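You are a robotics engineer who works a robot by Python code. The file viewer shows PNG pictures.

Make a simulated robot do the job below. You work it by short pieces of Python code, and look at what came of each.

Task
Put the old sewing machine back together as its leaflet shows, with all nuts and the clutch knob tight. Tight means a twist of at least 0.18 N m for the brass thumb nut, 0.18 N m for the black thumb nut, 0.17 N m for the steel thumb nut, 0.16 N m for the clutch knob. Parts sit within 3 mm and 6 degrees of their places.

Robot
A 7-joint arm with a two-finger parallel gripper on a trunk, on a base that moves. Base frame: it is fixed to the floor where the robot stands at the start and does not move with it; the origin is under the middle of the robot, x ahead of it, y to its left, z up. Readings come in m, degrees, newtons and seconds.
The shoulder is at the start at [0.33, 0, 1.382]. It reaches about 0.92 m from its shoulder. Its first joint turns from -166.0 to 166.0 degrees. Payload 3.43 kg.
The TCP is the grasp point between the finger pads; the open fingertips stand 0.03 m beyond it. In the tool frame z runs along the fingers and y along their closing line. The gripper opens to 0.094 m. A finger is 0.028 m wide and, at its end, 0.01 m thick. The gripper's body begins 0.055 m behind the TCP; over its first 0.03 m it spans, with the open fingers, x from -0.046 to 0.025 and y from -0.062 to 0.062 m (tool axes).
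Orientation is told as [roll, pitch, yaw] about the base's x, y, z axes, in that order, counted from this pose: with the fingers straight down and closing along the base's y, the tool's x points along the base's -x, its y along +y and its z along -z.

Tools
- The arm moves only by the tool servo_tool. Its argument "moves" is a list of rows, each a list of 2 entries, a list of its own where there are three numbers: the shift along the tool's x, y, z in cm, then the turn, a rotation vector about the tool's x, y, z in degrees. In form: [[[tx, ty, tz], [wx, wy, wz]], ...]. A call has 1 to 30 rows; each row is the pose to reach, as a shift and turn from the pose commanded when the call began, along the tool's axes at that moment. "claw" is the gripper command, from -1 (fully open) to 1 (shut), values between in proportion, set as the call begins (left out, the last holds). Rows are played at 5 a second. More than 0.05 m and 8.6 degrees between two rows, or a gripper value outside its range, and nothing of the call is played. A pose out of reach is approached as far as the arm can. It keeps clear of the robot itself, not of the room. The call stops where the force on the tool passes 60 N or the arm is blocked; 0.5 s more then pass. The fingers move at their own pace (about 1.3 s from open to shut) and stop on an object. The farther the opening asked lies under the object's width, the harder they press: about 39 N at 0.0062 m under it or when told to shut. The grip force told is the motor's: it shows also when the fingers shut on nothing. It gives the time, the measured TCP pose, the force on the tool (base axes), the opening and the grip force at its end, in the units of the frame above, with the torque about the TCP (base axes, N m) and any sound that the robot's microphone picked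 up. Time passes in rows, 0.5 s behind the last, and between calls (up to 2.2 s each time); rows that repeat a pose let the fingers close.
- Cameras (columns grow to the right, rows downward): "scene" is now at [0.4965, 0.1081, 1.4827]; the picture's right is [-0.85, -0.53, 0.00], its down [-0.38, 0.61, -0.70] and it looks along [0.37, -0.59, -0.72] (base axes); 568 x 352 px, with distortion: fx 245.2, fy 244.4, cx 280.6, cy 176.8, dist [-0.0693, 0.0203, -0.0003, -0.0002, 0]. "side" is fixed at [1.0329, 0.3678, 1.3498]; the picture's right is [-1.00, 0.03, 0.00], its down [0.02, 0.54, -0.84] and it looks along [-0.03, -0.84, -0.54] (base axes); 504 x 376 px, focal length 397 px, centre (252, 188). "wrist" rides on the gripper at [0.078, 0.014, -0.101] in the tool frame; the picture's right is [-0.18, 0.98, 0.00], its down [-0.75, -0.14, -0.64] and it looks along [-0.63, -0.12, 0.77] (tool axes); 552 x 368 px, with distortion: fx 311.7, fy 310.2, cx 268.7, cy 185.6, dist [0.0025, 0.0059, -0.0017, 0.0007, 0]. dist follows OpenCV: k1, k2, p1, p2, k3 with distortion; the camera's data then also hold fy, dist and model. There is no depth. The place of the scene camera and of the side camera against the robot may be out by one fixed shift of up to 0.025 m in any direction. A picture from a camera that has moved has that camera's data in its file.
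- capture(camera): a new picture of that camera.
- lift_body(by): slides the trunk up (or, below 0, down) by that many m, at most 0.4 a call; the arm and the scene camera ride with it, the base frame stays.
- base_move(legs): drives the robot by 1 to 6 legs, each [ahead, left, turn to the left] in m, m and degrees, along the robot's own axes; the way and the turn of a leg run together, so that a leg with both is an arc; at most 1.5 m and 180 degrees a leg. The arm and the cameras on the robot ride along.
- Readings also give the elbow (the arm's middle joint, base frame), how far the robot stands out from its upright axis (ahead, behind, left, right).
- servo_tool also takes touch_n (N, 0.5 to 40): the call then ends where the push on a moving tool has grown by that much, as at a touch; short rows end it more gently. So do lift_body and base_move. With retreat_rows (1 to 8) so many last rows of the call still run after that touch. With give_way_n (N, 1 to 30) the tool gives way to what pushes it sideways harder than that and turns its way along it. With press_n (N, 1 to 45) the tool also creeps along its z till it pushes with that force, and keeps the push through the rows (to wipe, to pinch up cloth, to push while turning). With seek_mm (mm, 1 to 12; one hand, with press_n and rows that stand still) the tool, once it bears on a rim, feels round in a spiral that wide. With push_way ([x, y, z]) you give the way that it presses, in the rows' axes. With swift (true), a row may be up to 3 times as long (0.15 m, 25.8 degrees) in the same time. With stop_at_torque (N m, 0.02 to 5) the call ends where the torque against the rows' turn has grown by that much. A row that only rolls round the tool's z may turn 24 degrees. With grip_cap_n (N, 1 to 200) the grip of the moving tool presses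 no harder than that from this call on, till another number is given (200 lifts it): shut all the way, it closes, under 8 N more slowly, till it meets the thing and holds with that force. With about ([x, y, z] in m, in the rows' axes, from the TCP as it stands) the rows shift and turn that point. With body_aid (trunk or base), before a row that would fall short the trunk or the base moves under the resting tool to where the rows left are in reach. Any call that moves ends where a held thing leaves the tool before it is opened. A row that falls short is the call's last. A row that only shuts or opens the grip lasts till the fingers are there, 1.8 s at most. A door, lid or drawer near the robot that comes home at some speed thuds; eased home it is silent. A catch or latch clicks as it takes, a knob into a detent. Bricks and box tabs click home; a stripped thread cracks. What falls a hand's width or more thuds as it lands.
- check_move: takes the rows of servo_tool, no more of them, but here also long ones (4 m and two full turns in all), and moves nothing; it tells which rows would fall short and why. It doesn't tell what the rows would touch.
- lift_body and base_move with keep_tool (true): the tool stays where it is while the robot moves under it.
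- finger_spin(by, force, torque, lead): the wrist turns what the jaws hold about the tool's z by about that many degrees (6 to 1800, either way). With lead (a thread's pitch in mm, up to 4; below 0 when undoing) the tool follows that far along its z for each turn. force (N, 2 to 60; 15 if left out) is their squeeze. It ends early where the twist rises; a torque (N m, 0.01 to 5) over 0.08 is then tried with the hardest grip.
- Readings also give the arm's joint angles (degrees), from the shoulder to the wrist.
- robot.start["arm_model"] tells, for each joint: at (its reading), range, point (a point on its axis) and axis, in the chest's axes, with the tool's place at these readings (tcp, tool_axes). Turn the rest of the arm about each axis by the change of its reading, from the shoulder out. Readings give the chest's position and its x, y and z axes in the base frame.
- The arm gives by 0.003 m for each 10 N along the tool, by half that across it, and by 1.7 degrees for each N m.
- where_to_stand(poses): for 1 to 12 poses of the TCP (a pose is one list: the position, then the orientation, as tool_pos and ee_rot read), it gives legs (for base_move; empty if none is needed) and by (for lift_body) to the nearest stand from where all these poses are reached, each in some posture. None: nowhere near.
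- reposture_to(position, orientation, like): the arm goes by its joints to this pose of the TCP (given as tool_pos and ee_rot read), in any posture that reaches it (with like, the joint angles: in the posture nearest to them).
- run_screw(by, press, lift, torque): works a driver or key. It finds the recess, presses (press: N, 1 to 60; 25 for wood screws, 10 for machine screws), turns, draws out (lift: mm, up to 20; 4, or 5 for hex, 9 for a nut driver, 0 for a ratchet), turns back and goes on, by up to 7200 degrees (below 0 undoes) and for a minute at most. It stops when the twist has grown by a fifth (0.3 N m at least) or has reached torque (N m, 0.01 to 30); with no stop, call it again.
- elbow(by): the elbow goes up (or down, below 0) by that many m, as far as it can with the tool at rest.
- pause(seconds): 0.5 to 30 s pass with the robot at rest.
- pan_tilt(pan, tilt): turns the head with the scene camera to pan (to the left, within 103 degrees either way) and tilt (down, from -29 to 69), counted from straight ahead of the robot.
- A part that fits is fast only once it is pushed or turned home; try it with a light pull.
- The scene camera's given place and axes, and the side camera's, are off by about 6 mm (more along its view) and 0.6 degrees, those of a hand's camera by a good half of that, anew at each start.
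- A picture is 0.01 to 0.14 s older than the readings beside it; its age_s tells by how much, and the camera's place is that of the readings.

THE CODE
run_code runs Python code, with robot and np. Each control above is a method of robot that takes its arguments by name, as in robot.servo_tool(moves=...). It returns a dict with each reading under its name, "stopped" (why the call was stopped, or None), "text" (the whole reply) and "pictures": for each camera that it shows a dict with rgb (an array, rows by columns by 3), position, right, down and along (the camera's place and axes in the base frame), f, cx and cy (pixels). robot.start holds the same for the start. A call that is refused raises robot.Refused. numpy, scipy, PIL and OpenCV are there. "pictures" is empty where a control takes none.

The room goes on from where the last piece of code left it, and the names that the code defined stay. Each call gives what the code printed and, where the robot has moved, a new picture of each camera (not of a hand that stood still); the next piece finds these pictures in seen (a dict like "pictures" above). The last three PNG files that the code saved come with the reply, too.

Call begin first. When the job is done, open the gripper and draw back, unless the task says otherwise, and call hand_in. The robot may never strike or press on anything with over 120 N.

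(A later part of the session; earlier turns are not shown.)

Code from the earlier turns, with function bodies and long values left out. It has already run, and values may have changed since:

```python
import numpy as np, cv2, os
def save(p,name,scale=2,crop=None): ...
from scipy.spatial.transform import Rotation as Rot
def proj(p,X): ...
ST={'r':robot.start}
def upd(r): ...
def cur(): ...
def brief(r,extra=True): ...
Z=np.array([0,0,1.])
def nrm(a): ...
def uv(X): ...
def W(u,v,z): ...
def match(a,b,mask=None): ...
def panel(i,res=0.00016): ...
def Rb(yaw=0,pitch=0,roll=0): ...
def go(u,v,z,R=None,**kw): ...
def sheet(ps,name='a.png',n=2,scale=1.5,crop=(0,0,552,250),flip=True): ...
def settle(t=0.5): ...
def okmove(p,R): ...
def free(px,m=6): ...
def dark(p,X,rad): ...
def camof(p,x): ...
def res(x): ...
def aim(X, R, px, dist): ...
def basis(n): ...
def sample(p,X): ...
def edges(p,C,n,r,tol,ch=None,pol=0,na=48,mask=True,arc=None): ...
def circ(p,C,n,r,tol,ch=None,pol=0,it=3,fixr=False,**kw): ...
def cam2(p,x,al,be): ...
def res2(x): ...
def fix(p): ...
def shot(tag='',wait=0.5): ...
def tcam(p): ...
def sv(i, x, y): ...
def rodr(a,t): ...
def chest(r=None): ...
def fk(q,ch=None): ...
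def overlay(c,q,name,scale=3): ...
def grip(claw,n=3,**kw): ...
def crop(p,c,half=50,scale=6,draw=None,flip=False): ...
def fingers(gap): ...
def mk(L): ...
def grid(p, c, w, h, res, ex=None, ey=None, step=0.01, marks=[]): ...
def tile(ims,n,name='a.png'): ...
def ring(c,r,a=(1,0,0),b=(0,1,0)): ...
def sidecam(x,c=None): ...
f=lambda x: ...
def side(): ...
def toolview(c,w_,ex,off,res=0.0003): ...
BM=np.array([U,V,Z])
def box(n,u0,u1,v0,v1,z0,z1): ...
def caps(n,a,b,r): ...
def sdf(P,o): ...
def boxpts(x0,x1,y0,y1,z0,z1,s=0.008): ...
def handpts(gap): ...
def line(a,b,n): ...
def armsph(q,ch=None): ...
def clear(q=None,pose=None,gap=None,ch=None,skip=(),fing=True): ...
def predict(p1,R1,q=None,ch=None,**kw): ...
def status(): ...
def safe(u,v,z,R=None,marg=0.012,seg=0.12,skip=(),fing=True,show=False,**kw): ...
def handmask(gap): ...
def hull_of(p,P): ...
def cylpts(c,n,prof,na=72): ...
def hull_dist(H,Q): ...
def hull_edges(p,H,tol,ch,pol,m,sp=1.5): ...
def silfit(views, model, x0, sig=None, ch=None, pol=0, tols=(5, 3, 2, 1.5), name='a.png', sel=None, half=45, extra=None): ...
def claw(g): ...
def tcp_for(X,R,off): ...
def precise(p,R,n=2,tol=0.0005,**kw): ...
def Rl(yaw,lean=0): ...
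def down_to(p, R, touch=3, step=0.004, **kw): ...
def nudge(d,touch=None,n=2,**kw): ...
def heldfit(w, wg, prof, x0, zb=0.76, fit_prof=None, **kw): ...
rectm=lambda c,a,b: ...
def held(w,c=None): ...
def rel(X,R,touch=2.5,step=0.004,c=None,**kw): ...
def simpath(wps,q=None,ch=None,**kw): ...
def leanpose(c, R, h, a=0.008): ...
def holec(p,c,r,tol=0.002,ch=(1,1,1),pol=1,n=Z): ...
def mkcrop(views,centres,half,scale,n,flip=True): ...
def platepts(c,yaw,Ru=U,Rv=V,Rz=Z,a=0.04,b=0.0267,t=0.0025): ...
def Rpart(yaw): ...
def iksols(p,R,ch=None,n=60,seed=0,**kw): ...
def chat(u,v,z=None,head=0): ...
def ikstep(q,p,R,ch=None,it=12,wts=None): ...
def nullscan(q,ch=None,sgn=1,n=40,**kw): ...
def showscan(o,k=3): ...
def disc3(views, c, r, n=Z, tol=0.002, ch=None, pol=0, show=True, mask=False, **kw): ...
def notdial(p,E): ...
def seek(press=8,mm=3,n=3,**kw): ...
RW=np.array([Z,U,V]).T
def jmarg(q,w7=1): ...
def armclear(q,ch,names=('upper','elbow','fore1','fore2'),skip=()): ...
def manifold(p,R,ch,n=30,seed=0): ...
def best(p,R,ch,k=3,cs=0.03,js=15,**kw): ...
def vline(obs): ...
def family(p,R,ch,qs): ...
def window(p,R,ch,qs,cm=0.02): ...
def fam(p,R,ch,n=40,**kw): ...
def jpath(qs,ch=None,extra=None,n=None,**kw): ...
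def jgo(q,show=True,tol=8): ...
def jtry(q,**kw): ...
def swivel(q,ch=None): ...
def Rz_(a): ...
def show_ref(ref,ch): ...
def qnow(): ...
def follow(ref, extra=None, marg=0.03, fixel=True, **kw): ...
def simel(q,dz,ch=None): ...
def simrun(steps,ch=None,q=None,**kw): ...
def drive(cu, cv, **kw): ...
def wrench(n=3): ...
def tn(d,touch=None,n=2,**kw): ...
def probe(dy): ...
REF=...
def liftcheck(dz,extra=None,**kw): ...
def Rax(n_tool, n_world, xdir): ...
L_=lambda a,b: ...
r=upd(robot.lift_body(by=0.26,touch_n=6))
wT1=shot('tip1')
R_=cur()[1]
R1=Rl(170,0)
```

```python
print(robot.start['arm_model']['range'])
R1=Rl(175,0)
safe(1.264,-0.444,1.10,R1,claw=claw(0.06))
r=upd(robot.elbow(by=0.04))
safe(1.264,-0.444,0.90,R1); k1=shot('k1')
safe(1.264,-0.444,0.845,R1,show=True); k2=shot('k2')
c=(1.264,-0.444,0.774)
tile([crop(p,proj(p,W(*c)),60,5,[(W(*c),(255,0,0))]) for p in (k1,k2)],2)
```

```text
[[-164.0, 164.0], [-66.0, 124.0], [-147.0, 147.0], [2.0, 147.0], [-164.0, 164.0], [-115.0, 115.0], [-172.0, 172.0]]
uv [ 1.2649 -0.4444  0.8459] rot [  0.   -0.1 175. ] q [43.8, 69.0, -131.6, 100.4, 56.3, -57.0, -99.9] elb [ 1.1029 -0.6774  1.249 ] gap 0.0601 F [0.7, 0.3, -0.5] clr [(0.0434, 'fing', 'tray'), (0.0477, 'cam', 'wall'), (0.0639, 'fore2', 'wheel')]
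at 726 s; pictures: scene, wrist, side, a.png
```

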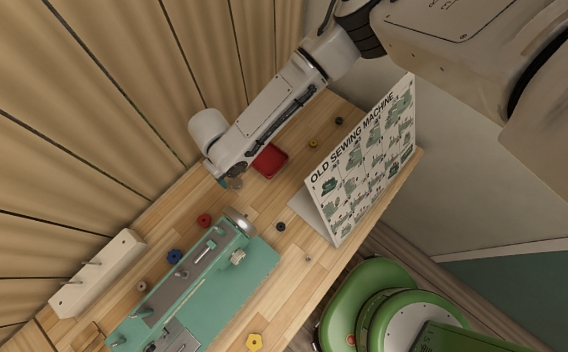

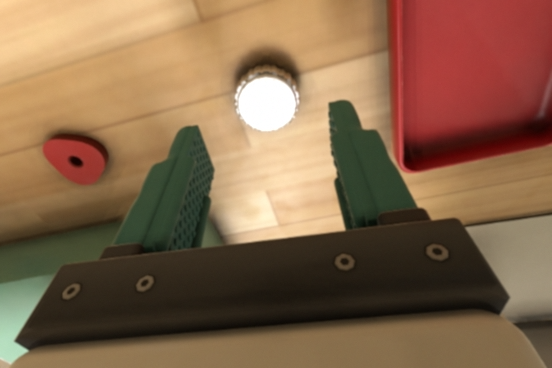

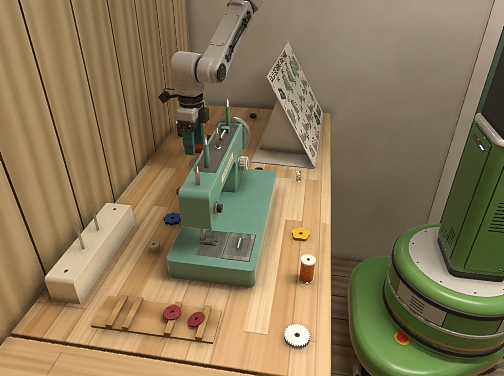

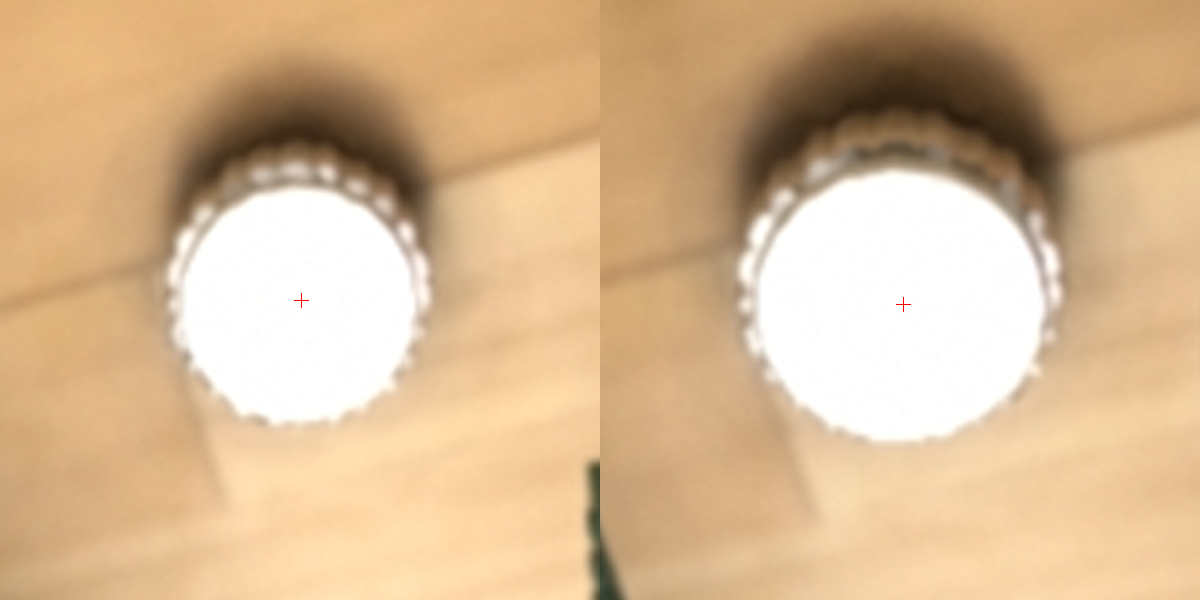

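```python
safe(1.264,-0.444,0.83,Rl(140,0)); k3=shot('k3')
safe(1.264,-0.444,0.82,Rl(175,0)); k4=shot('k4')
cK,rK=disc3([k1,k2,k3,k4],(1.264,-0.444,0.774),0.0168,tol=0.0015,ch=(0,0,1),pol=-1)
tile([crop(p,proj(p,W(*cK)),60,4,[(W(*cK),(255,0,0)),(np.array([W(*a) for a in ring(cK,rK)]),(255,0,0))]) for p in (k1,k2,k3,k4)],2)
```

```text
disc [ 1.2618 -0.4432  0.7722] 0.0174 med 0.27
at 730 s; pictures: scene, wrist, side, a.png
```

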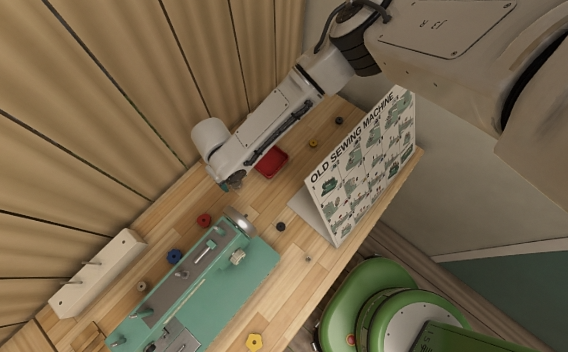

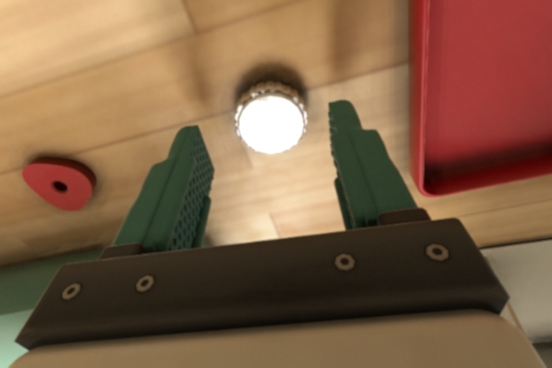

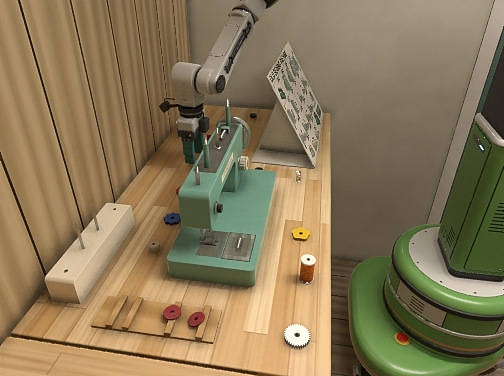

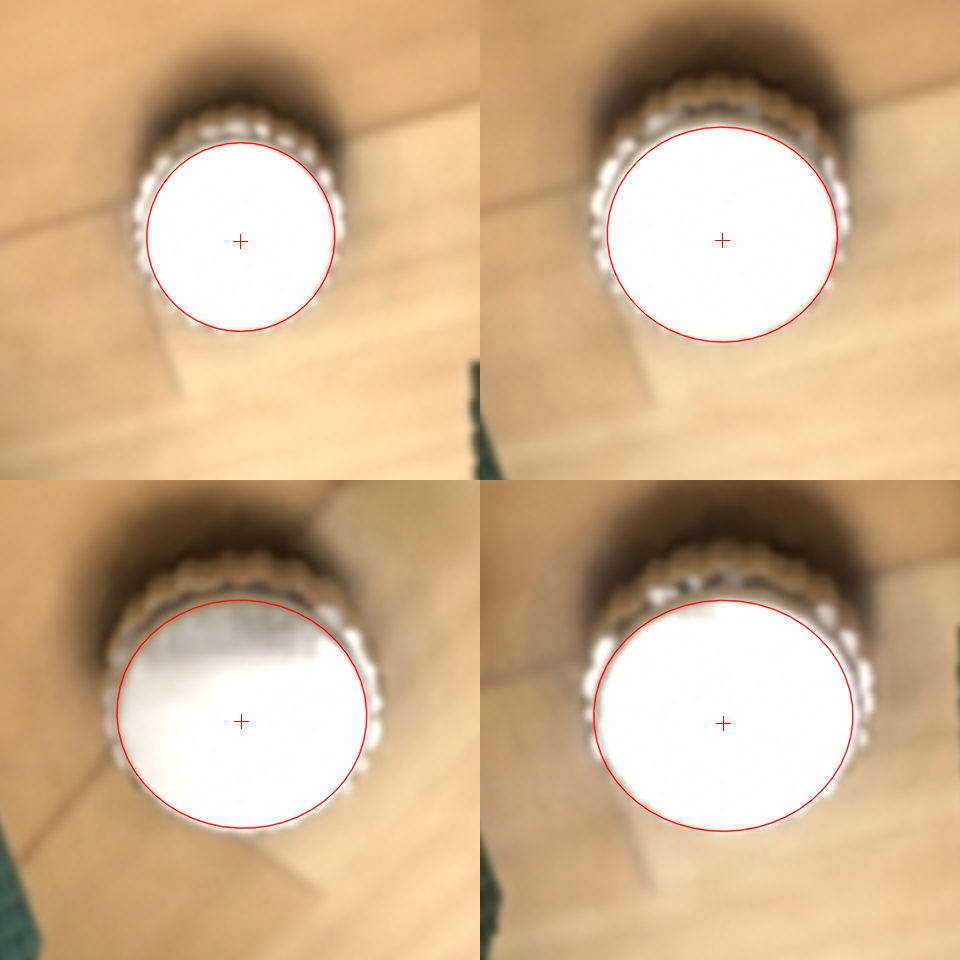

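```python
R1=Rl(175,0)
r=down_to(W(1.2622,-0.4432,0.7932),R1,touch=3); brief(r)
w=shot('kg0'); print(uv(w['T']))
o=circ(w,W(*cK),Z,rK,0.0015,ch=(0,0,1),pol=-1,mask=False); print(uv(o[0]),o[1:])
tile([crop(w,proj(w,W(*cK)),70,5,[(o[0],(255,0,0))])],1)
```

```text
t 732.0 pos [1.1527, -0.6765, 0.7925] rot [-0.1, 0.1, 163.8] F [-0.4, 0.0, -0.1] M [-0.01, 0.0, 0.01] gap 0.0601 grip 0.2 stop None
   q [44.1, 60.1, -130.1, 91.1, 52.4, -56.5, -104.8] elbow [0.937, -0.8523, 1.1957]
   | joints allow a turn about the tool's z of: [330.0, -80.0]
[ 1.261  -0.4423  0.7921]
[ 1.2605 -0.4434  0.7722] (np.float64(0.01748708748478583), np.float64(0.09158773531433795), 48)
at 732 s; pictures: scene, wrist, side, a.png
```

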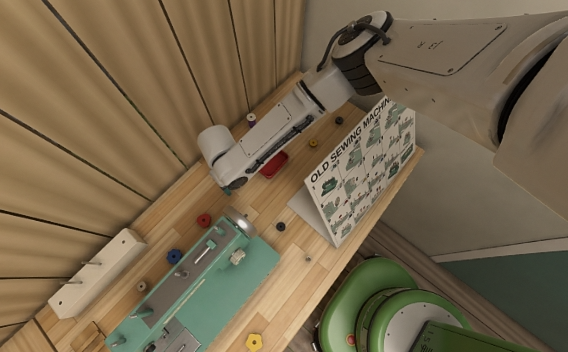

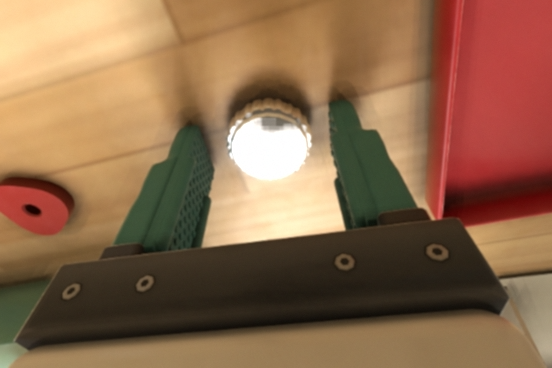

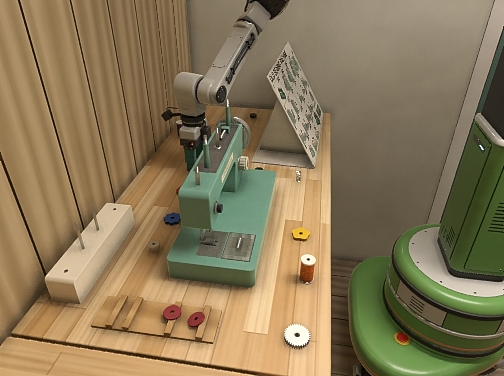

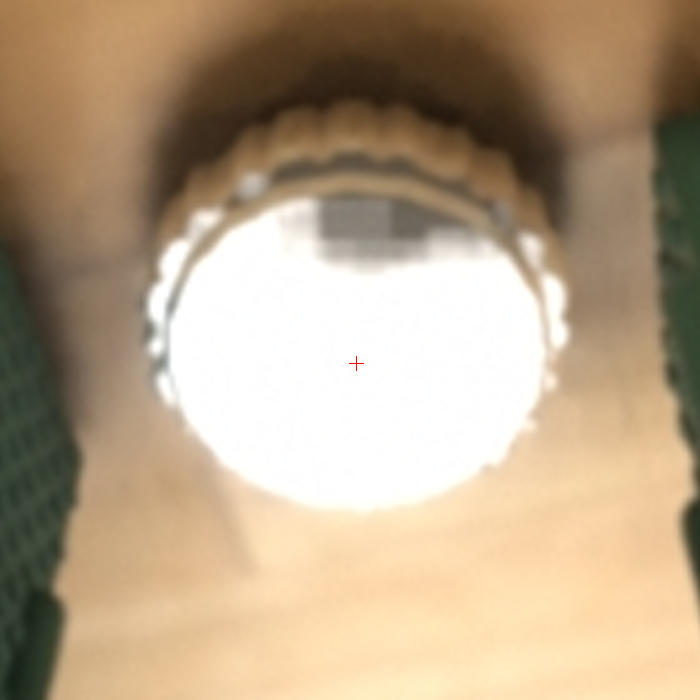

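```python
k5=w
safe(1.262,-0.443,0.80,Rl(175,0),skip=('bench',))
safe(1.262,-0.443,0.80,Rl(95,0),skip=('bench',),show=True); k6=shot('k6')
cK,rK=disc3([k2,k3,k4,k5,k6],cK,rK,tol=0.0015,ch=(0,0,1),pol=-1)
cK2,rK2=disc3([k5,k6],cK,rK,tol=0.0015,ch=(0,0,1),pol=-1)
tile([crop(p,proj(p,W(*cK2)),60,4,[(W(*cK2),(255,0,0)),(np.array([W(*a) for a in ring(cK2,rK2)]),(255,0,0)),(np.array([W(*a) for a in ring((cK2[0],cK2[1],0.76),0.0195)]),(0,0,255))]) for p in (k3,k4,k5,k6)],2)
```

```text
uv [ 1.2629 -0.4443  0.7992] rot [  0.   -0.1 135.2] q [49.7, 53.0, -122.4, 91.6, 47.8, -65.7, -72.4] elb [ 1.0471 -0.6587  1.1637] gap 0.0601 F [-0.1, -0.3, -0.7] clr [(0.0092, 'fing', 'bench'), (0.0228, 'fore2', 'wheel'), (0.0228, 'wrist', 'wheel')]
Traceback (most recent call last):
  File "code131", line 3, in <module>
    safe(1.262,-0.443,0.80,Rl(95,0),skip=('bench',),show=True); k6=shot('k6')
    ~~~~^^^^^^^^^^^^^^^^^^^^^^^^^^^^^^^^^^^^^^^^^^^^^^^^^^^^^^
  File "code30", line 63, in safe
    if w[0]<marg: status(); raise RuntimeError('clearance %s on the way to %s'%(w,uv(pp)))
                            ^^^^^^^^^^^^^^^^^^^^^^^^^^^^^^^^^^^^^^^^^^^^^^^^^^^^^^^^^^^^^^
RuntimeError: clearance (-0.0108, 'fore1', 'leaflet') on the way to [ 1.262 -0.443  0.8  ]
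at 735 s; pictures: scene, wrist, side
```

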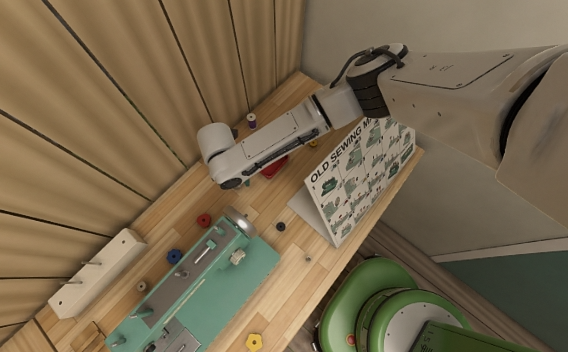

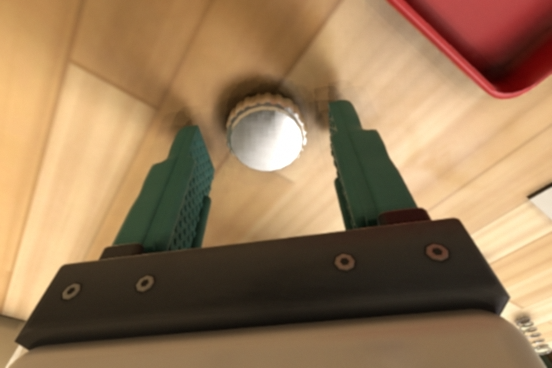

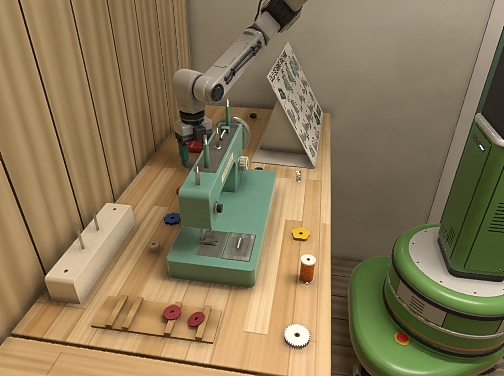

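```python
k6=shot('k6')
cK,rK=disc3([k2,k3,k4,k5,k6],cK,rK,tol=0.0015,ch=(0,0,1),pol=-1)
cK2,rK2=disc3([k5,k6],cK,rK,tol=0.0015,ch=(0,0,1),pol=-1)
tile([crop(p,proj(p,W(*cK2)),60,4,[(W(*cK2),(255,0,0)),(np.array([W(*a) for a in ring(cK2,rK2)]),(255,0,0)),(np.array([W(*a) for a in ring((cK2[0],cK2[1],0.76),0.0195)]),(0,0,255))]) for p in (k3,k4,k5,k6)],2)
print(qnow())
r=upd(robot.servo_tool(moves=[[[0,0,0],[0,0,-20]],[[0,0,0],[0,0,-40]],[[0,0,0],[0,0,-40]]])); status()
```

```text
disc [ 1.2635 -0.4442  0.7758] 0.0171 med 0.44
disc [ 1.2641 -0.4447  0.7775] 0.0168 med 0.25
[  49.7   53.  -122.5   91.6   47.7  -65.7  -72.4]
uv [ 1.2619 -0.4446  0.801 ] rot [  0.2   0.2 175.5] q [44.5, 60.7, -129.6, 92.5, 52.4, -57.9, -105.1] elb [ 1.0844 -0.6618  1.2008] gap 0.0601 F [0.4, 0.1, 0.2] clr [(0.0108, 'fing', 'bench'), (0.0257, 'fore2', 'wheel'), (0.0257, 'wrist', 'wheel')]
at 736 s; pictures: scene, wrist, side, a.png
```

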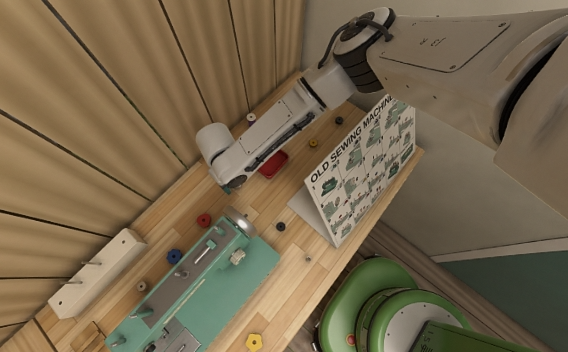

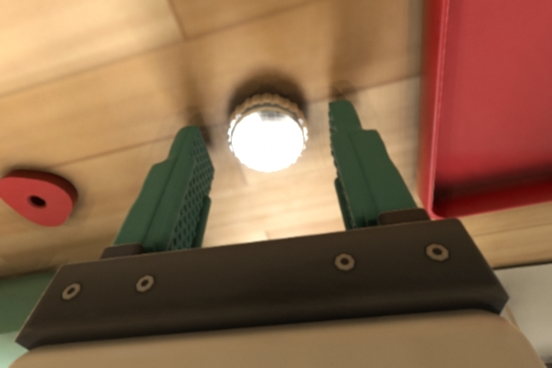

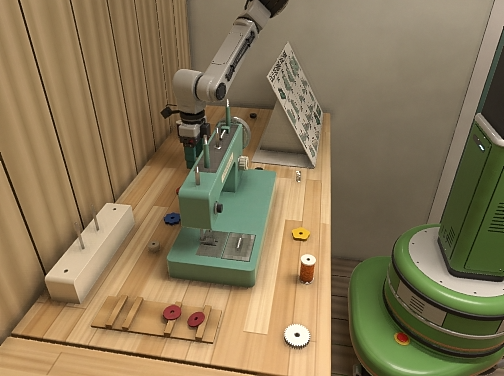

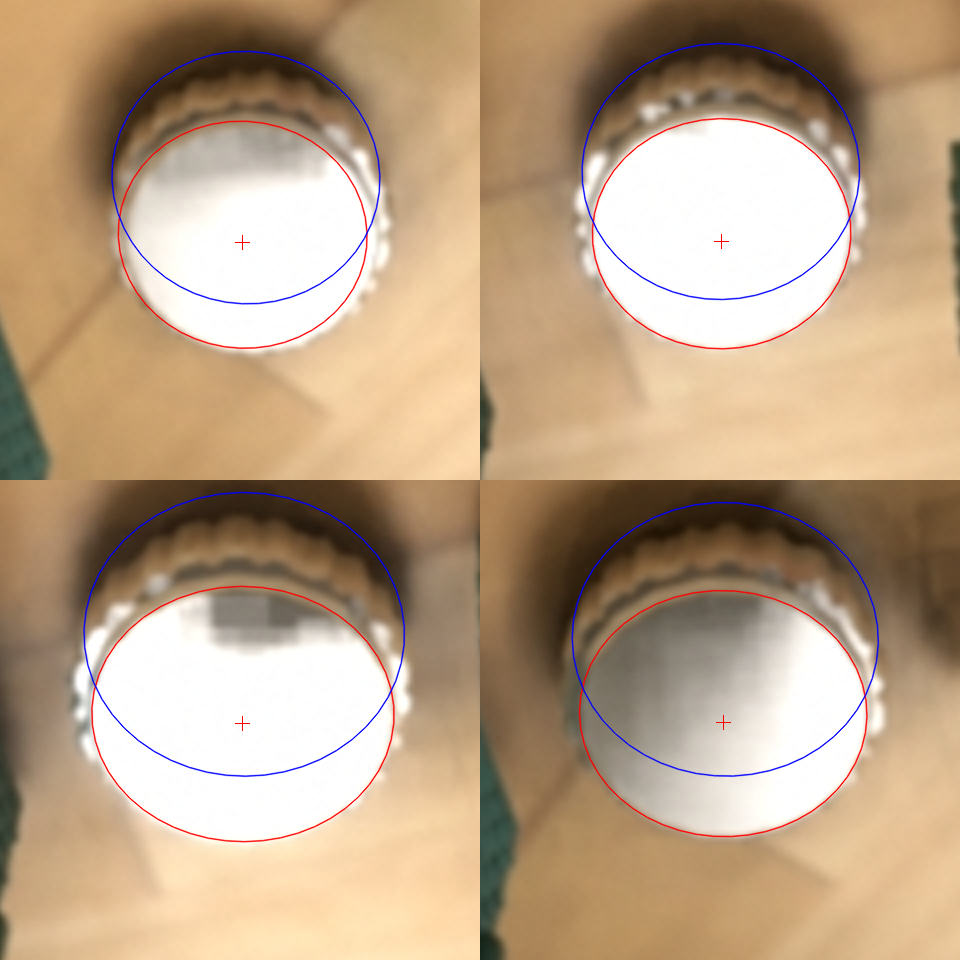

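```python
safe(1.263,-0.444,0.825,Rl(175,0),skip=('bench',))
r=upd(robot.elbow(by=0.03))
grip(claw(0.008),n=7)
safe(1.263,-0.444,0.812,Rl(175,0),skip=('bench',)); w=shot('t'); print(uv(w['T']))
r=down_to(W(1.263,-0.444,0.799),Rl(175,0),touch=2,step=0.001); brief(r)
w=shot('t'); print(uv(w['T']), uv(cur()[0]), ST['r']['mean force']); status()
```

```text
[ 1.2623 -0.4451  0.8121]
t 743.0 pos [1.1541, -0.6768, 0.8061] rot [-0.1, 0.2, 163.7] F [-0.4, -0.1, 0.6] M [0.01, 0.03, 0.01] gap 0.0073 grip 0.1 stop stopped in row 8: the force on the tool changed by as much as was asked; the commanded pose now lies on the row's line, as far along as the tool got
   q [43.3, 63.3, -131.7, 93.7, 53.6, -55.4, -102.2] elbow [0.9453, -0.8609, 1.2149]
   | joints allow a turn about the tool's z of: [330.0, -80.0]
   | stopped in row 8: the force on the tool changed by as much as was asked; the commanded pose now lies on the row's line, as far along as the tool got
[ 1.2623 -0.4432  0.8062] [ 1.2625 -0.4428  0.8061] [-0.58, 0.29, 1.43]
uv [ 1.2625 -0.4428  0.8061] rot [ -0.1   0.2 174.8] q [43.3, 63.3, -131.7, 93.7, 53.5, -55.5, -102.2] elb [ 1.0929 -0.6636  1.2149] gap 0.0073 F [0.4, 0.3, 0.7] clr [(0.016, 'fing', 'bench'), (0.0308, 'fore2', 'wheel'), (0.0308, 'wrist', 'wheel')]
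at 744 s; pictures: scene, wrist, side
```

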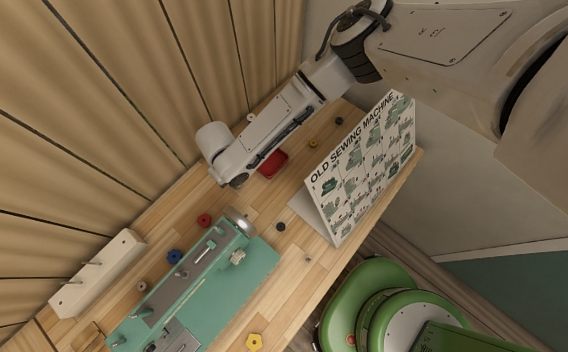

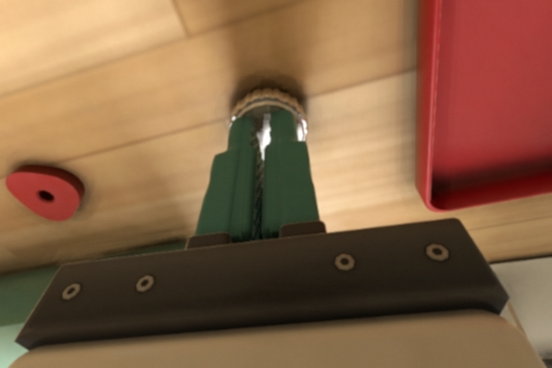

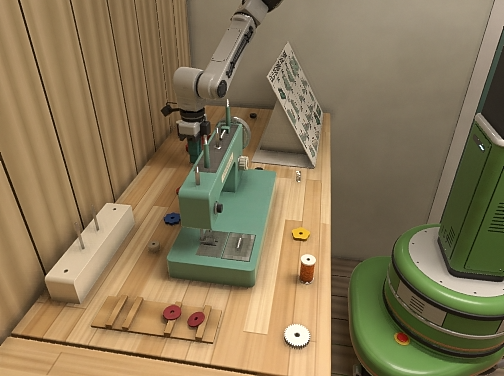

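```python
R1=Rl(175,0)
safe(1.2635,-0.444,0.818,R1,skip=('bench',)); grip(claw(0.056),n=6)
w=shot('k7'); o=circ(w,W(1.2636,-0.4443,0.7763),Z,0.017,0.0015,ch=(0,0,1),pol=-1,mask=False); print(uv(o[0]),o[1:]); cK=uv(o[0])
r=down_to(W(cK[0],cK[1],0.7938),R1,touch=3)
w=shot('k8'); o=circ(w,W(*cK),Z,0.017,0.0015,ch=(0,0,1),pol=-1,mask=False); print(uv(o[0]),o[1:], 'T',uv(w['T']), 'tool',w['R'].T@(o[0]-w['T'])); status()
```

```text
[ 1.2637 -0.4446  0.7763] (np.float64(0.016867166764765677), np.float64(0.09435773946202808), 48)
[ 1.2632 -0.4439  0.7763] (np.float64(0.016918380505730475), np.float64(0.0671474712434641), 48) T [ 1.2638 -0.4432  0.7953] tool [-0.0006  0.0008  0.0189]
uv [ 1.2637 -0.4436  0.7957] rot [ -0.2   0.2 174.8] q [42.6, 62.2, -131.8, 91.2, 53.8, -54.4, -103.2] elb [ 1.0906 -0.6573  1.2064] gap 0.056 F [-0.8, 0.9, -0.3] clr [(0.0055, 'fing', 'bench'), (0.0246, 'fore2', 'wheel'), (0.0246, 'wrist', 'wheel')]
at 749 s; pictures: scene, wrist, side
```

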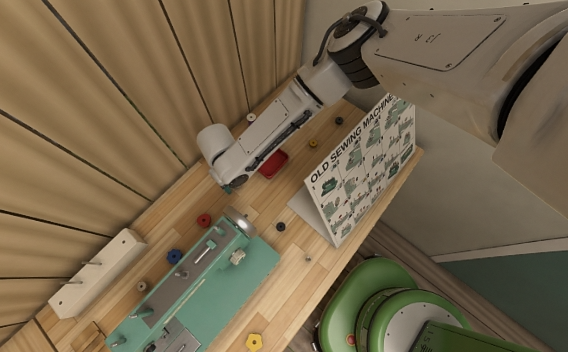

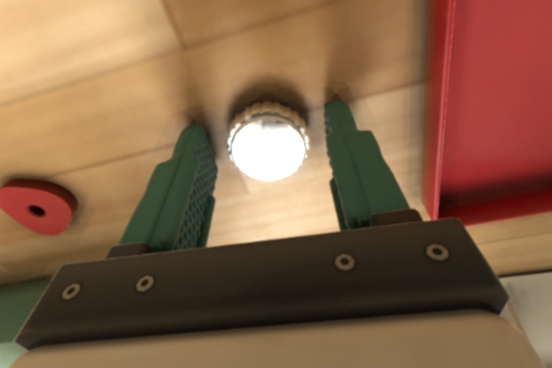

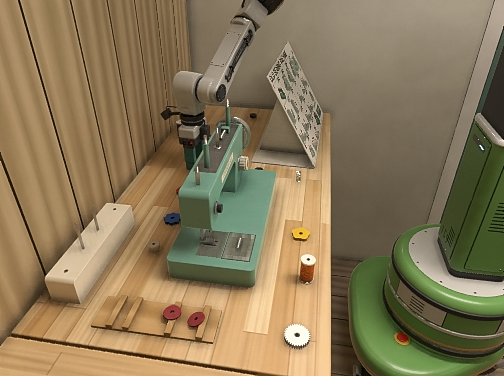

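```python
nudge((-0.0003,-0.0004,-0.002),touch=3)
w=shot('k8'); o=circ(w,W(*cK),Z,0.017,0.0015,ch=(0,0,1),pol=-1,mask=False); print(uv(o[0]), 'T',uv(w['T']), 'tool',w['R'].T@(o[0]-w['T']))
r=grip(1,n=7,grip_cap_n=30); brief(r)
wg=shot('kg'); o=circ(wg,W(*cK),Z,0.017,0.0015,ch=(0,0,1),pol=-1,mask=False); ck=uv(o[0]); print(ck,o[1:], 'T',uv(wg['T']), 'tool',wg['R'].T@(o[0]-wg['T']))
HC=wg['R'].T@(W(ck[0],ck[1],0.76)-wg['T']); HN=wg['R'].T@Z; HTOP=wg['R'].T@(o[0]-wg['T']); print(HC,HN)
tile([crop(wg,proj(wg,o[0]),70,5,[(o[0],(255,0,0)),(np.array([W(*a) for a in ring(ck,o[1])]),(255,0,0))])],1)
```

```text
[ 1.2641 -0.4441  0.7763] T [ 1.2646 -0.4448  0.7927] tool [-0.0006 -0.0006  0.0164]
t 752.4 pos [1.1542, -0.6791, 0.7926] rot [-0.2, 0.1, 163.7] F [-0.4, 0.7, 2.3] M [0.01, 0.03, -0.04] gap 0.0364 grip 27.1 stop None
   q [42.6, 62.0, -131.9, 90.9, 53.9, -54.2, -103.5] elbow [0.945, -0.8549, 1.2073]
   | mean force: [-0.11, 0.38, 0.7]
   | joints allow a turn about the tool's z of: [330.0, -80.0]
[ 1.2633 -0.4451  0.7763] (np.float64(0.01684305685659439), np.float64(0.10569556214447573), 48) T [ 1.2637 -0.4449  0.7928] tool [-0.0004  0.0003  0.0165]
[-0.0004  0.0003  0.0328] [ 0.0019 -0.0017 -1.    ]
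at 753 s; pictures: scene, wrist, side, a.png
```

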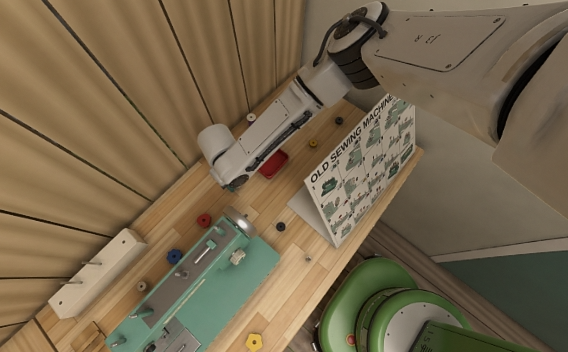

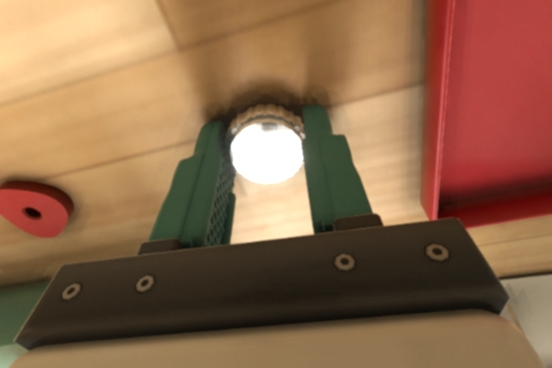

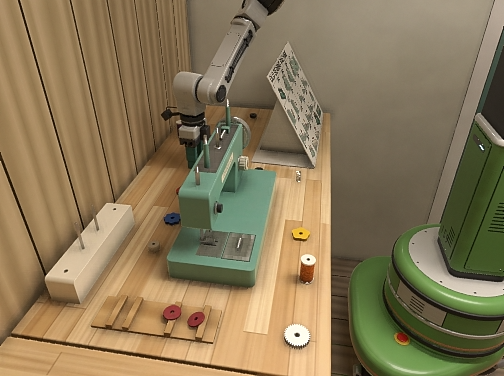

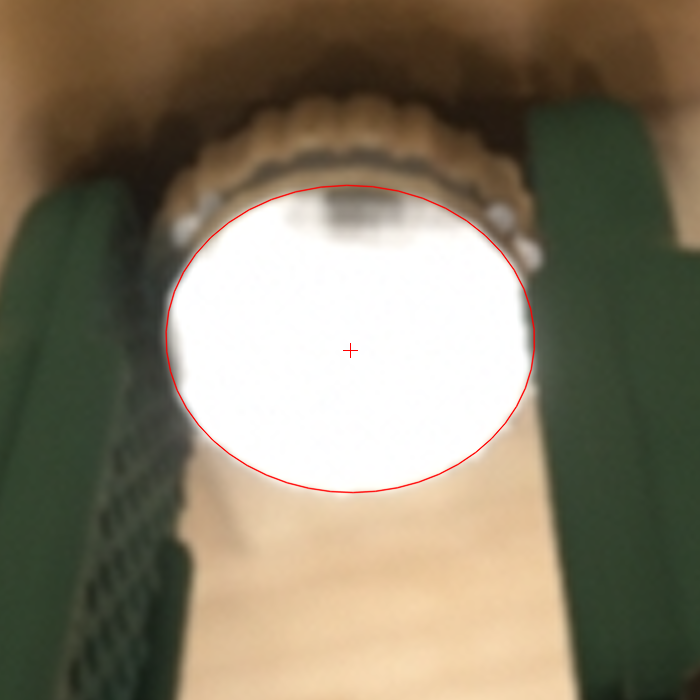

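```python
safe(1.2637,-0.4449,0.86,skip=('bench',)); r=upd(robot.elbow(by=0.02))
safe(1.255,-0.47,1.12,Rl(172,0),show=True)
w=shot('kl'); o=circ(tcam(w),HTOP,HN,0.017,0.0015,ch=(0,0,1),pol=0,mask=False); print(o)
def rollsim(q,ch,angs,p=None,**kw):
    T,R=fk(q,ch)[:2]
    for a in angs:
        q,e,wst=predict(T,R@Rot.from_rotvec([0,0,np.radians(a)]).as_matrix(),q,ch,**kw); print('  roll',a,np.round(q),round(e,4),wst,uv(fk(q,ch)[2][3]),armclear(q,ch))
    return q
ch=chat(0.873,-0.523,1.137); q0=np.array([58.2,104.5,-136.6,127.4,-135.4,-48.7,18.2])
q1,e,wst=predict(W(1.1328,-0.41,0.912),RW,q0,ch,gap=0.037,fing=False); print(q1,e,wst)
rollsim(q1,ch,[30,60,90,120,150,180],gap=0.037,fing=False)
rollsim(q1,ch,[-15,-30,-45,-60,-90],gap=0.037,fing=False)
```

```text
uv [ 1.2532 -0.472   1.1199] rot [ -0.3   0.1 172. ] q [55.5, 96.2, -110.2, 131.0, 81.1, -70.4, -95.7] elb [ 1.0794 -0.746   1.4359] gap 0.0364 F [-0.3, 0.2, -1.1] clr [(0.0613, 'cam', 'wall'), (0.1209, 'wrist', 'wall'), (0.1272, 'elbow', 'rwall')]
(array([-0.0006,  0.0003,  0.0165]), np.float64(0.016913344141239062), np.float64(0.1762769001762834), 48)
[  56.7674   99.6428 -138.4044  124.5723 -136.6081  -47.0613   16.4495] 7.872243958441661e-06 (0.03, 'neck', 'gus0')
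  roll 30 [  51.  103. -144.  124. -130.  -53.   40.] 0.0 (0.03, 'neck', 'gus0') [ 1.1216 -0.7956  1.1901] (0.0625, 'fore2', 'leaflet')
  roll 60 [  48.  104. -147.  123. -127.  -55.   67.] 0.0001 (0.0299, 'neck', 'gus0') [ 1.1317 -0.7846  1.1969] (0.0676, 'fore2', 'leaflet')
  roll 90 [  48.  104. -147.  123. -127.  -55.   97.] 0.0001 (0.0299, 'neck', 'gus0') [ 1.1317 -0.7846  1.1969] (0.0676, 'fore2', 'leaflet')
  roll 120 [  48.  104. -147.  123. -127.  -55.  127.] 0.0001 (0.0299, 'neck', 'gus0') [ 1.1317 -0.7846  1.1969] (0.0676, 'fore2', 'leaflet')
  roll 150 [  48.  104. -147.  123. -127.  -55.  157.] 0.0001 (0.0299, 'neck', 'gus0') [ 1.1317 -0.7846  1.1969] (0.0676, 'fore2', 'leaflet')
  roll 180 [  49.  101. -147.  128. -118.  -49.  172.] 0.0459 (-0.0053, 'wrist', 'gus0') [ 1.1295 -0.79    1.1802] (0.0472, 'fore2', 'leaflet')
  roll -15 [  60.   98. -136.  125. -141.  -44.    5.] 0.0 (0.03, 'neck', 'gus0') [ 1.0835 -0.8296  1.1614] (0.0324, 'fore1', 'leaflet')
  roll -30 [  62.   96. -133.  126. -145.  -42.   -5.] 0.0 (0.0176, 'cam', 'leaflet') [ 1.0699 -0.8392  1.1503] (0.0205, 'fore1', 'leaflet')
  roll -45 [  65.   94. -130.  127. -150.  -40.  -15.] 0.0 (0.005, 'cam', 'leaflet') [ 1.056  -0.8477  1.1385] (0.0081, 'fore1', 'leaflet')
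  roll -60 [  68.   92. -127.  128. -155.  -38.  -25.] 0.0 (-0.0047, 'fore1', 'leaflet') [ 1.042  -0.8551  1.1262] (-0.0047, 'fore1', 'leaflet')
  roll -90 [  71.   89. -124.  130. -164.  -35.  -46.] 0.0 (-0.0248, 'fore1', 'leaflet') [ 1.0206 -0.8639  1.1067] (-0.0248, 'fore1', 'leaflet')
at 758 s; pictures: scene, wrist, side
```

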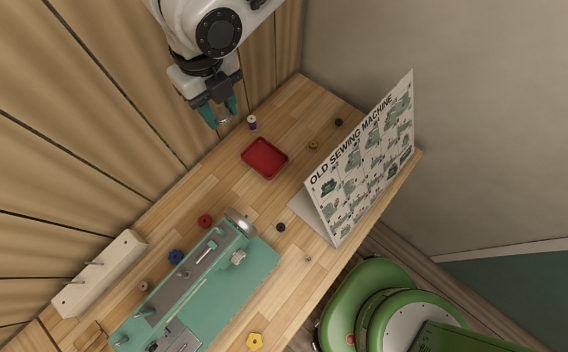

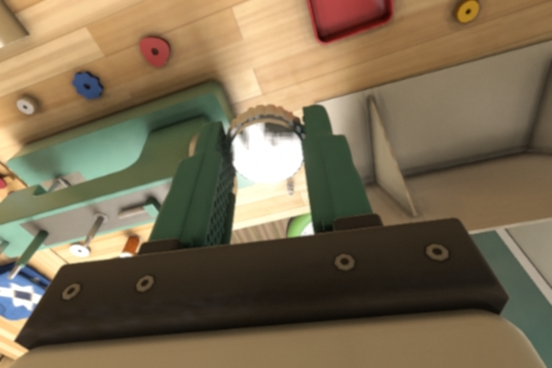

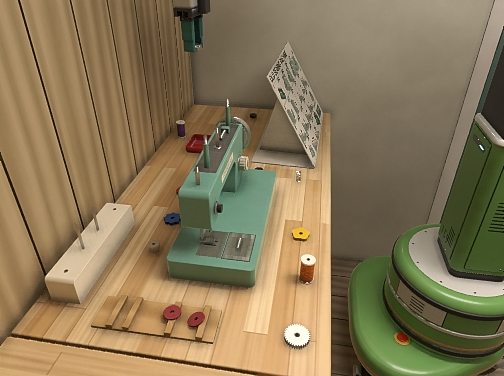

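```python
drive(0.41,-0.48)
follow([np.array(q) for q in REF]); status()
w=shot('kl'); o=circ(tcam(w),HTOP,HN,0.017,0.0015,ch=(0,0,1),pol=0,mask=False); print(o)
```

```text
drive None [-0.0156, -0.4826, -11.3] [ 0.4084 -0.4755  1.4127] (0.0604, 'cam', 'wall')
  q [  54.2  100.1 -121.2  128.    61.   -55.4  -85.6] want [  54.  100. -122.  128.   60.  -55.  -85.] sw -116 (0.1181, 'elbow', 'rwall')
  q [  52.7   97.4 -129.4  124.4   34.6  -46.4  -71.8] want [  52.  100. -130.  125.   35.  -45.  -70.] sw -121 (0.12, 'elbow', 'rwall')
  q [  52.1  101.5 -133.9  124.5   -0.1  -38.2  -49.7] want [  52.  101. -134.  124.    0.  -38.  -50.] sw -127 (0.1242, 'elbow', 'rwall')
  q [  52.8  101.7 -137.3  122.6  -40.7  -38.1  -29.7] want [  53.  102. -137.  123.  -40.  -38.  -30.] sw -131 (0.1206, 'elbow', 'rwall')
  q [  54.1  101.6 -138.9  122.   -84.5  -41.7  -10.4] want [  54.  102. -139.  122.  -85.  -42.  -10.] sw -132 (0.1143, 'elbow', 'rwall')
  q [  55.   104.  -140.4  117.8 -137.   -56.1   21. ] want [  54.  104. -142.  117. -136.  -56.   20.] sw -136 (0.1127, 'elbow', 'rwall')
uv [ 0.705  -0.3971  1.1911] rot [92.5 89.8  2.7] q [55.0, 104.0, -140.4, 117.8, -137.0, -56.1, 21.0] elb [ 0.6393 -0.7627  1.4735] gap 0.0364 F [0.1, -0.5, -1.3] clr [(0.1127, 'elbow', 'rwall'), (0.1277, 'upper', 'rwall'), (0.1327, 'fore1', 'rwall')]
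(array([-0.0006,  0.0002,  0.0165]), np.float64(0.016814081526403676), np.float64(0.10851607483020942), 48)
at 782 s; pictures: scene, wrist, side
```

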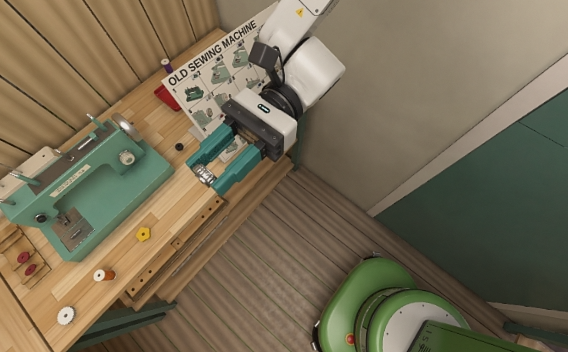

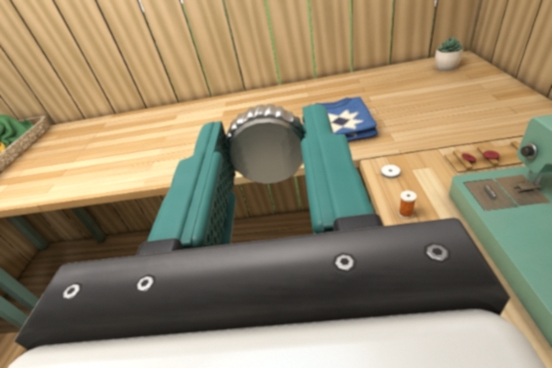

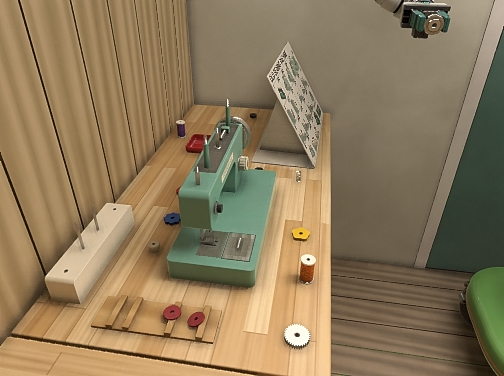

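```python
s=side(); X=cur()[0]+cur()[1]@HC
tile([crop(s,proj(s,X),25,14,[(X,(255,0,0))])],1)
safe(0.668,-0.3625,1.188,RW,show=True)
def rollrows(a,step=20,dz=0):
    n=int(np.ceil(abs(a)/step)); return [[[0,0,dz*100*i/n],[0,0,a*i/n]] for i in range(1,n+1)]
def roll(a,step=20,dz=0,**kw): return upd(robot.servo_tool(moves=rollrows(a,step,dz),**kw))
p0=cur()[0]
for a in [40,40,40,-40,-40,-40]:
    r=roll(a); print(a,qnow(),uv(fk(qnow())[2][3]),np.round((uv(cur()[0])-uv(p0))*1000,1),r['stopped'])
```

```text
uv [ 0.667  -0.3625  1.1897] rot [84.2 89.8 -5.7] q [57.5, 100.1, -137.2, 125.5, -137.2, -46.3, 17.4] elb [ 0.6295 -0.7774  1.4474] gap 0.0364 F [-0.9, -0.2, -1.1] clr [(0.1003, 'elbow', 'rwall'), (0.1153, 'upper', 'rwall'), (0.1203, 'fore1', 'rwall')]
40 [  55.5  101.  -139.7  125.1 -134.1  -48.2   54.2] [ 0.6378 -0.768   1.4532] [-0.4  0.   0. ] None
40 [  55.2  100.7 -139.9  124.6 -134.4  -48.3   94.3] [ 0.6396 -0.7664  1.4547] [ 0.4  0.1 -0.2] None
40 [  54.7  101.3 -140.2  124.8 -133.5  -48.8  133.6] [ 0.6412 -0.763   1.4554] [0.2 1.3 1.2] None
-40 [  62.6   95.3 -132.4  126.3 -146.1  -41.   105.2] [ 0.6035 -0.7948  1.4264] [-1.1  1.7  0. ] None
-40 [  66.7   94.7 -127.1  129.2 -151.1  -38.1   72.9] [ 0.5832 -0.8061  1.4082] [ 0.7 -0.5  0.2] None
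-40 [  67.2   92.5 -127.6  128.3 -153.9  -37.5   34. ] [ 0.5798 -0.8074  1.4051] [ 1.7  1.3 -0.5] None
at 788 s; pictures: scene, wrist, side, a.png
```

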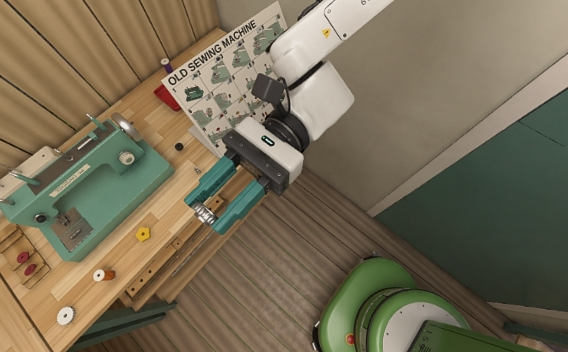

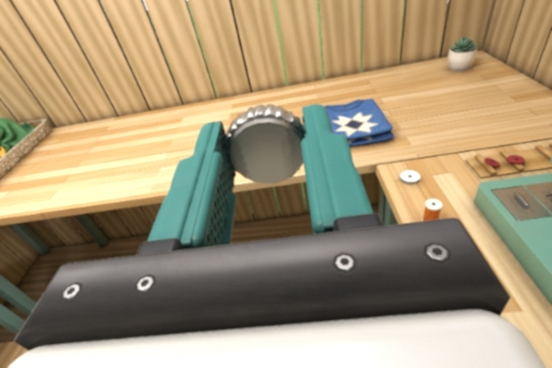

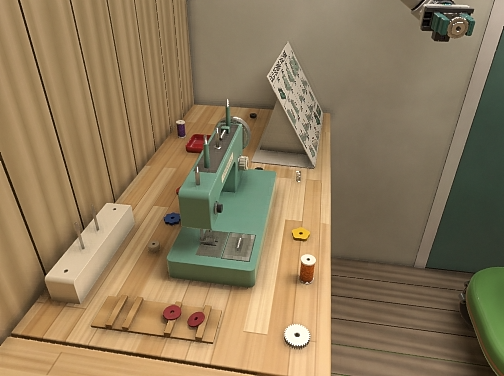

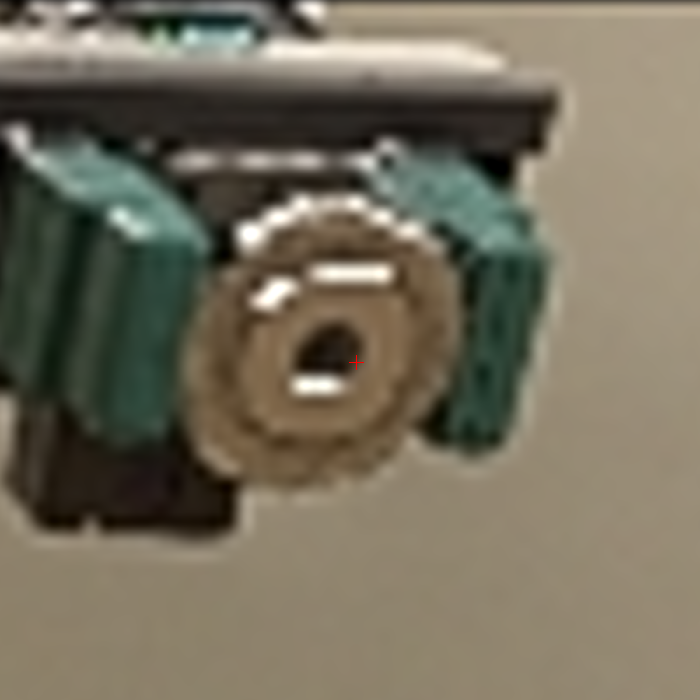

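```python
ELZ=1.4554-chest()[0][2]
def elup(top=None,tol=0.006):
    top=ELZ if top is None else top
    dz=top-(fk(qnow())[2][3][2]-chest()[0][2])
    if dz>tol: return upd(robot.elbow(by=float(dz)))
def pr(t): print(t,ST['r']['time'] if 'time' in ST['r'] else '',qnow(),uv(fk(qnow())[2][3]),np.round((uv(cur()[0])-uv(p0))*1000,1),ST['r']['stopped'])
elup(); pr('el')
r=roll(125); pr('fw')
for i in range(4):
    roll(-125/4); pr('bk'); 
    if i<3: elup(); pr('el')
print(ST['r'].keys())
```

```text
el  [  55.5  101.4 -139.5  125.2 -134.1  -48.1   14.6] [ 0.6373 -0.7678  1.4541] [ 0.4 -0.6  0.3] None
fw  [  55.3  101.1 -139.8  125.  -134.3  -48.1  139.1] [ 0.6387 -0.767   1.4563] [-0.1 -0.2  1.7] None
bk  [  61.1   97.1 -133.8  126.2 -142.8  -42.6  116.3] [ 0.6116 -0.7889  1.4336] [ 1.2 -0.2  0.6] None
el  [  56.   100.7 -139.   125.1 -135.2  -47.4  109. ] [ 0.6349 -0.7688  1.454 ] [ 0.7 -0.2  1.1] None
bk  [  61.3   96.9 -133.7  126.2 -143.   -42.7   85.3] [ 0.61   -0.7886  1.4319] [ 1.3 -0.4  0.1] None
el  [  56.2  100.1 -139.   124.8 -135.7  -47.5   78.1] [ 0.6337 -0.7715  1.4499] [ 1.2 -0.6  0.1] None
bk  [  61.5   96.9 -133.3  126.3 -143.5  -42.3   54.8] [ 0.6088 -0.7905  1.4315] [ 0.6 -1.1  0.2] None
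el  [  56.7   99.4 -138.6  124.7 -136.6  -46.8   47.5] [ 0.6329 -0.7712  1.4494] [ 0.8 -0.3 -0.7] None
bk  [  62.2   96.1 -132.8  126.4 -144.7  -41.6   24.5] [ 0.6063 -0.7908  1.4306] [ 0.8 -0.5  2.3] None
dict_keys(['stopped', 'text', 'time_s', 'tool_pos', 'ee_rot', 'contact_force', 'moment', 'finger_gap', 'grip_force', 'joint angles', 'elbow', "joints allow a turn about the tool's z of", 'trunk travel left (down, up)', 'robot x, y, heading', 'stands out', 'chest position', 'chest axes', 'head pan, tilt', 'pictures'])
at 797 s; pictures: scene, wrist, side
```

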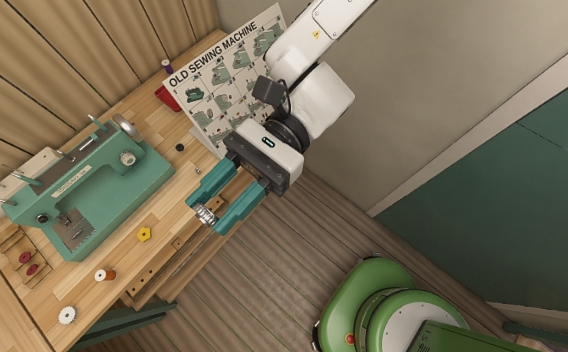

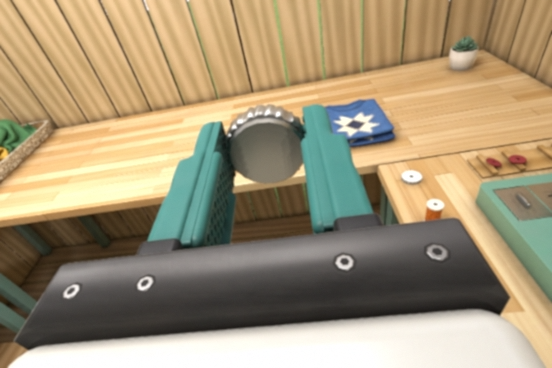

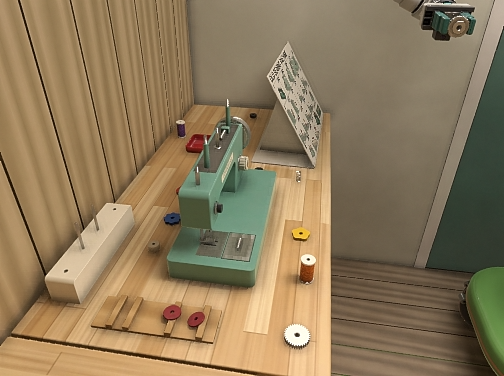

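```python
elup()
cp=uv(chest()[0]); safe(cp[0]+0.292,cp[1]+0.085,cp[2]-0.215,RW); elup(); status()
drive(0.872,-0.52); status()
cp=uv(chest()[0]); dz=1.137-cp[2]; print(dz, liftcheck(dz))
```

```text
uv [ 0.7024 -0.3903  1.1997] rot [  7.3  89.9 -82.8] q [56.9, 102.9, -137.7, 119.6, -138.4, -52.7, 22.5] elb [ 0.6327 -0.7703  1.472 ] gap 0.0364 F [1.1, 0.0, -0.6] clr [(0.1056, 'elbow', 'rwall'), (0.1206, 'upper', 'rwall'), (0.1256, 'fore1', 'rwall')]
drive None [0.4431, -0.6067, -11.1] [ 0.8805 -0.5139  1.4171] (0.0602, 'elbow', 'rwall')
uv [ 1.1725 -0.4269  1.1989] rot [  8.5  89.8 -81.1] q [56.9, 102.9, -137.7, 119.7, -138.4, -52.6, 22.4] elb [ 1.1027 -0.8078  1.4732] gap 0.0364 F [-0.2, 0.1, -1.4] clr [(0.0677, 'elbow', 'rwall'), (0.0827, 'upper', 'rwall'), (0.0877, 'fore1', 'rwall')]
-0.2801 (0.0135, 'fing', 'shaftW', [57.0, 103.0, -138.0, 120.0, -138.0, -53.0, 22.0])
at 804 s; pictures: scene, wrist, side
```

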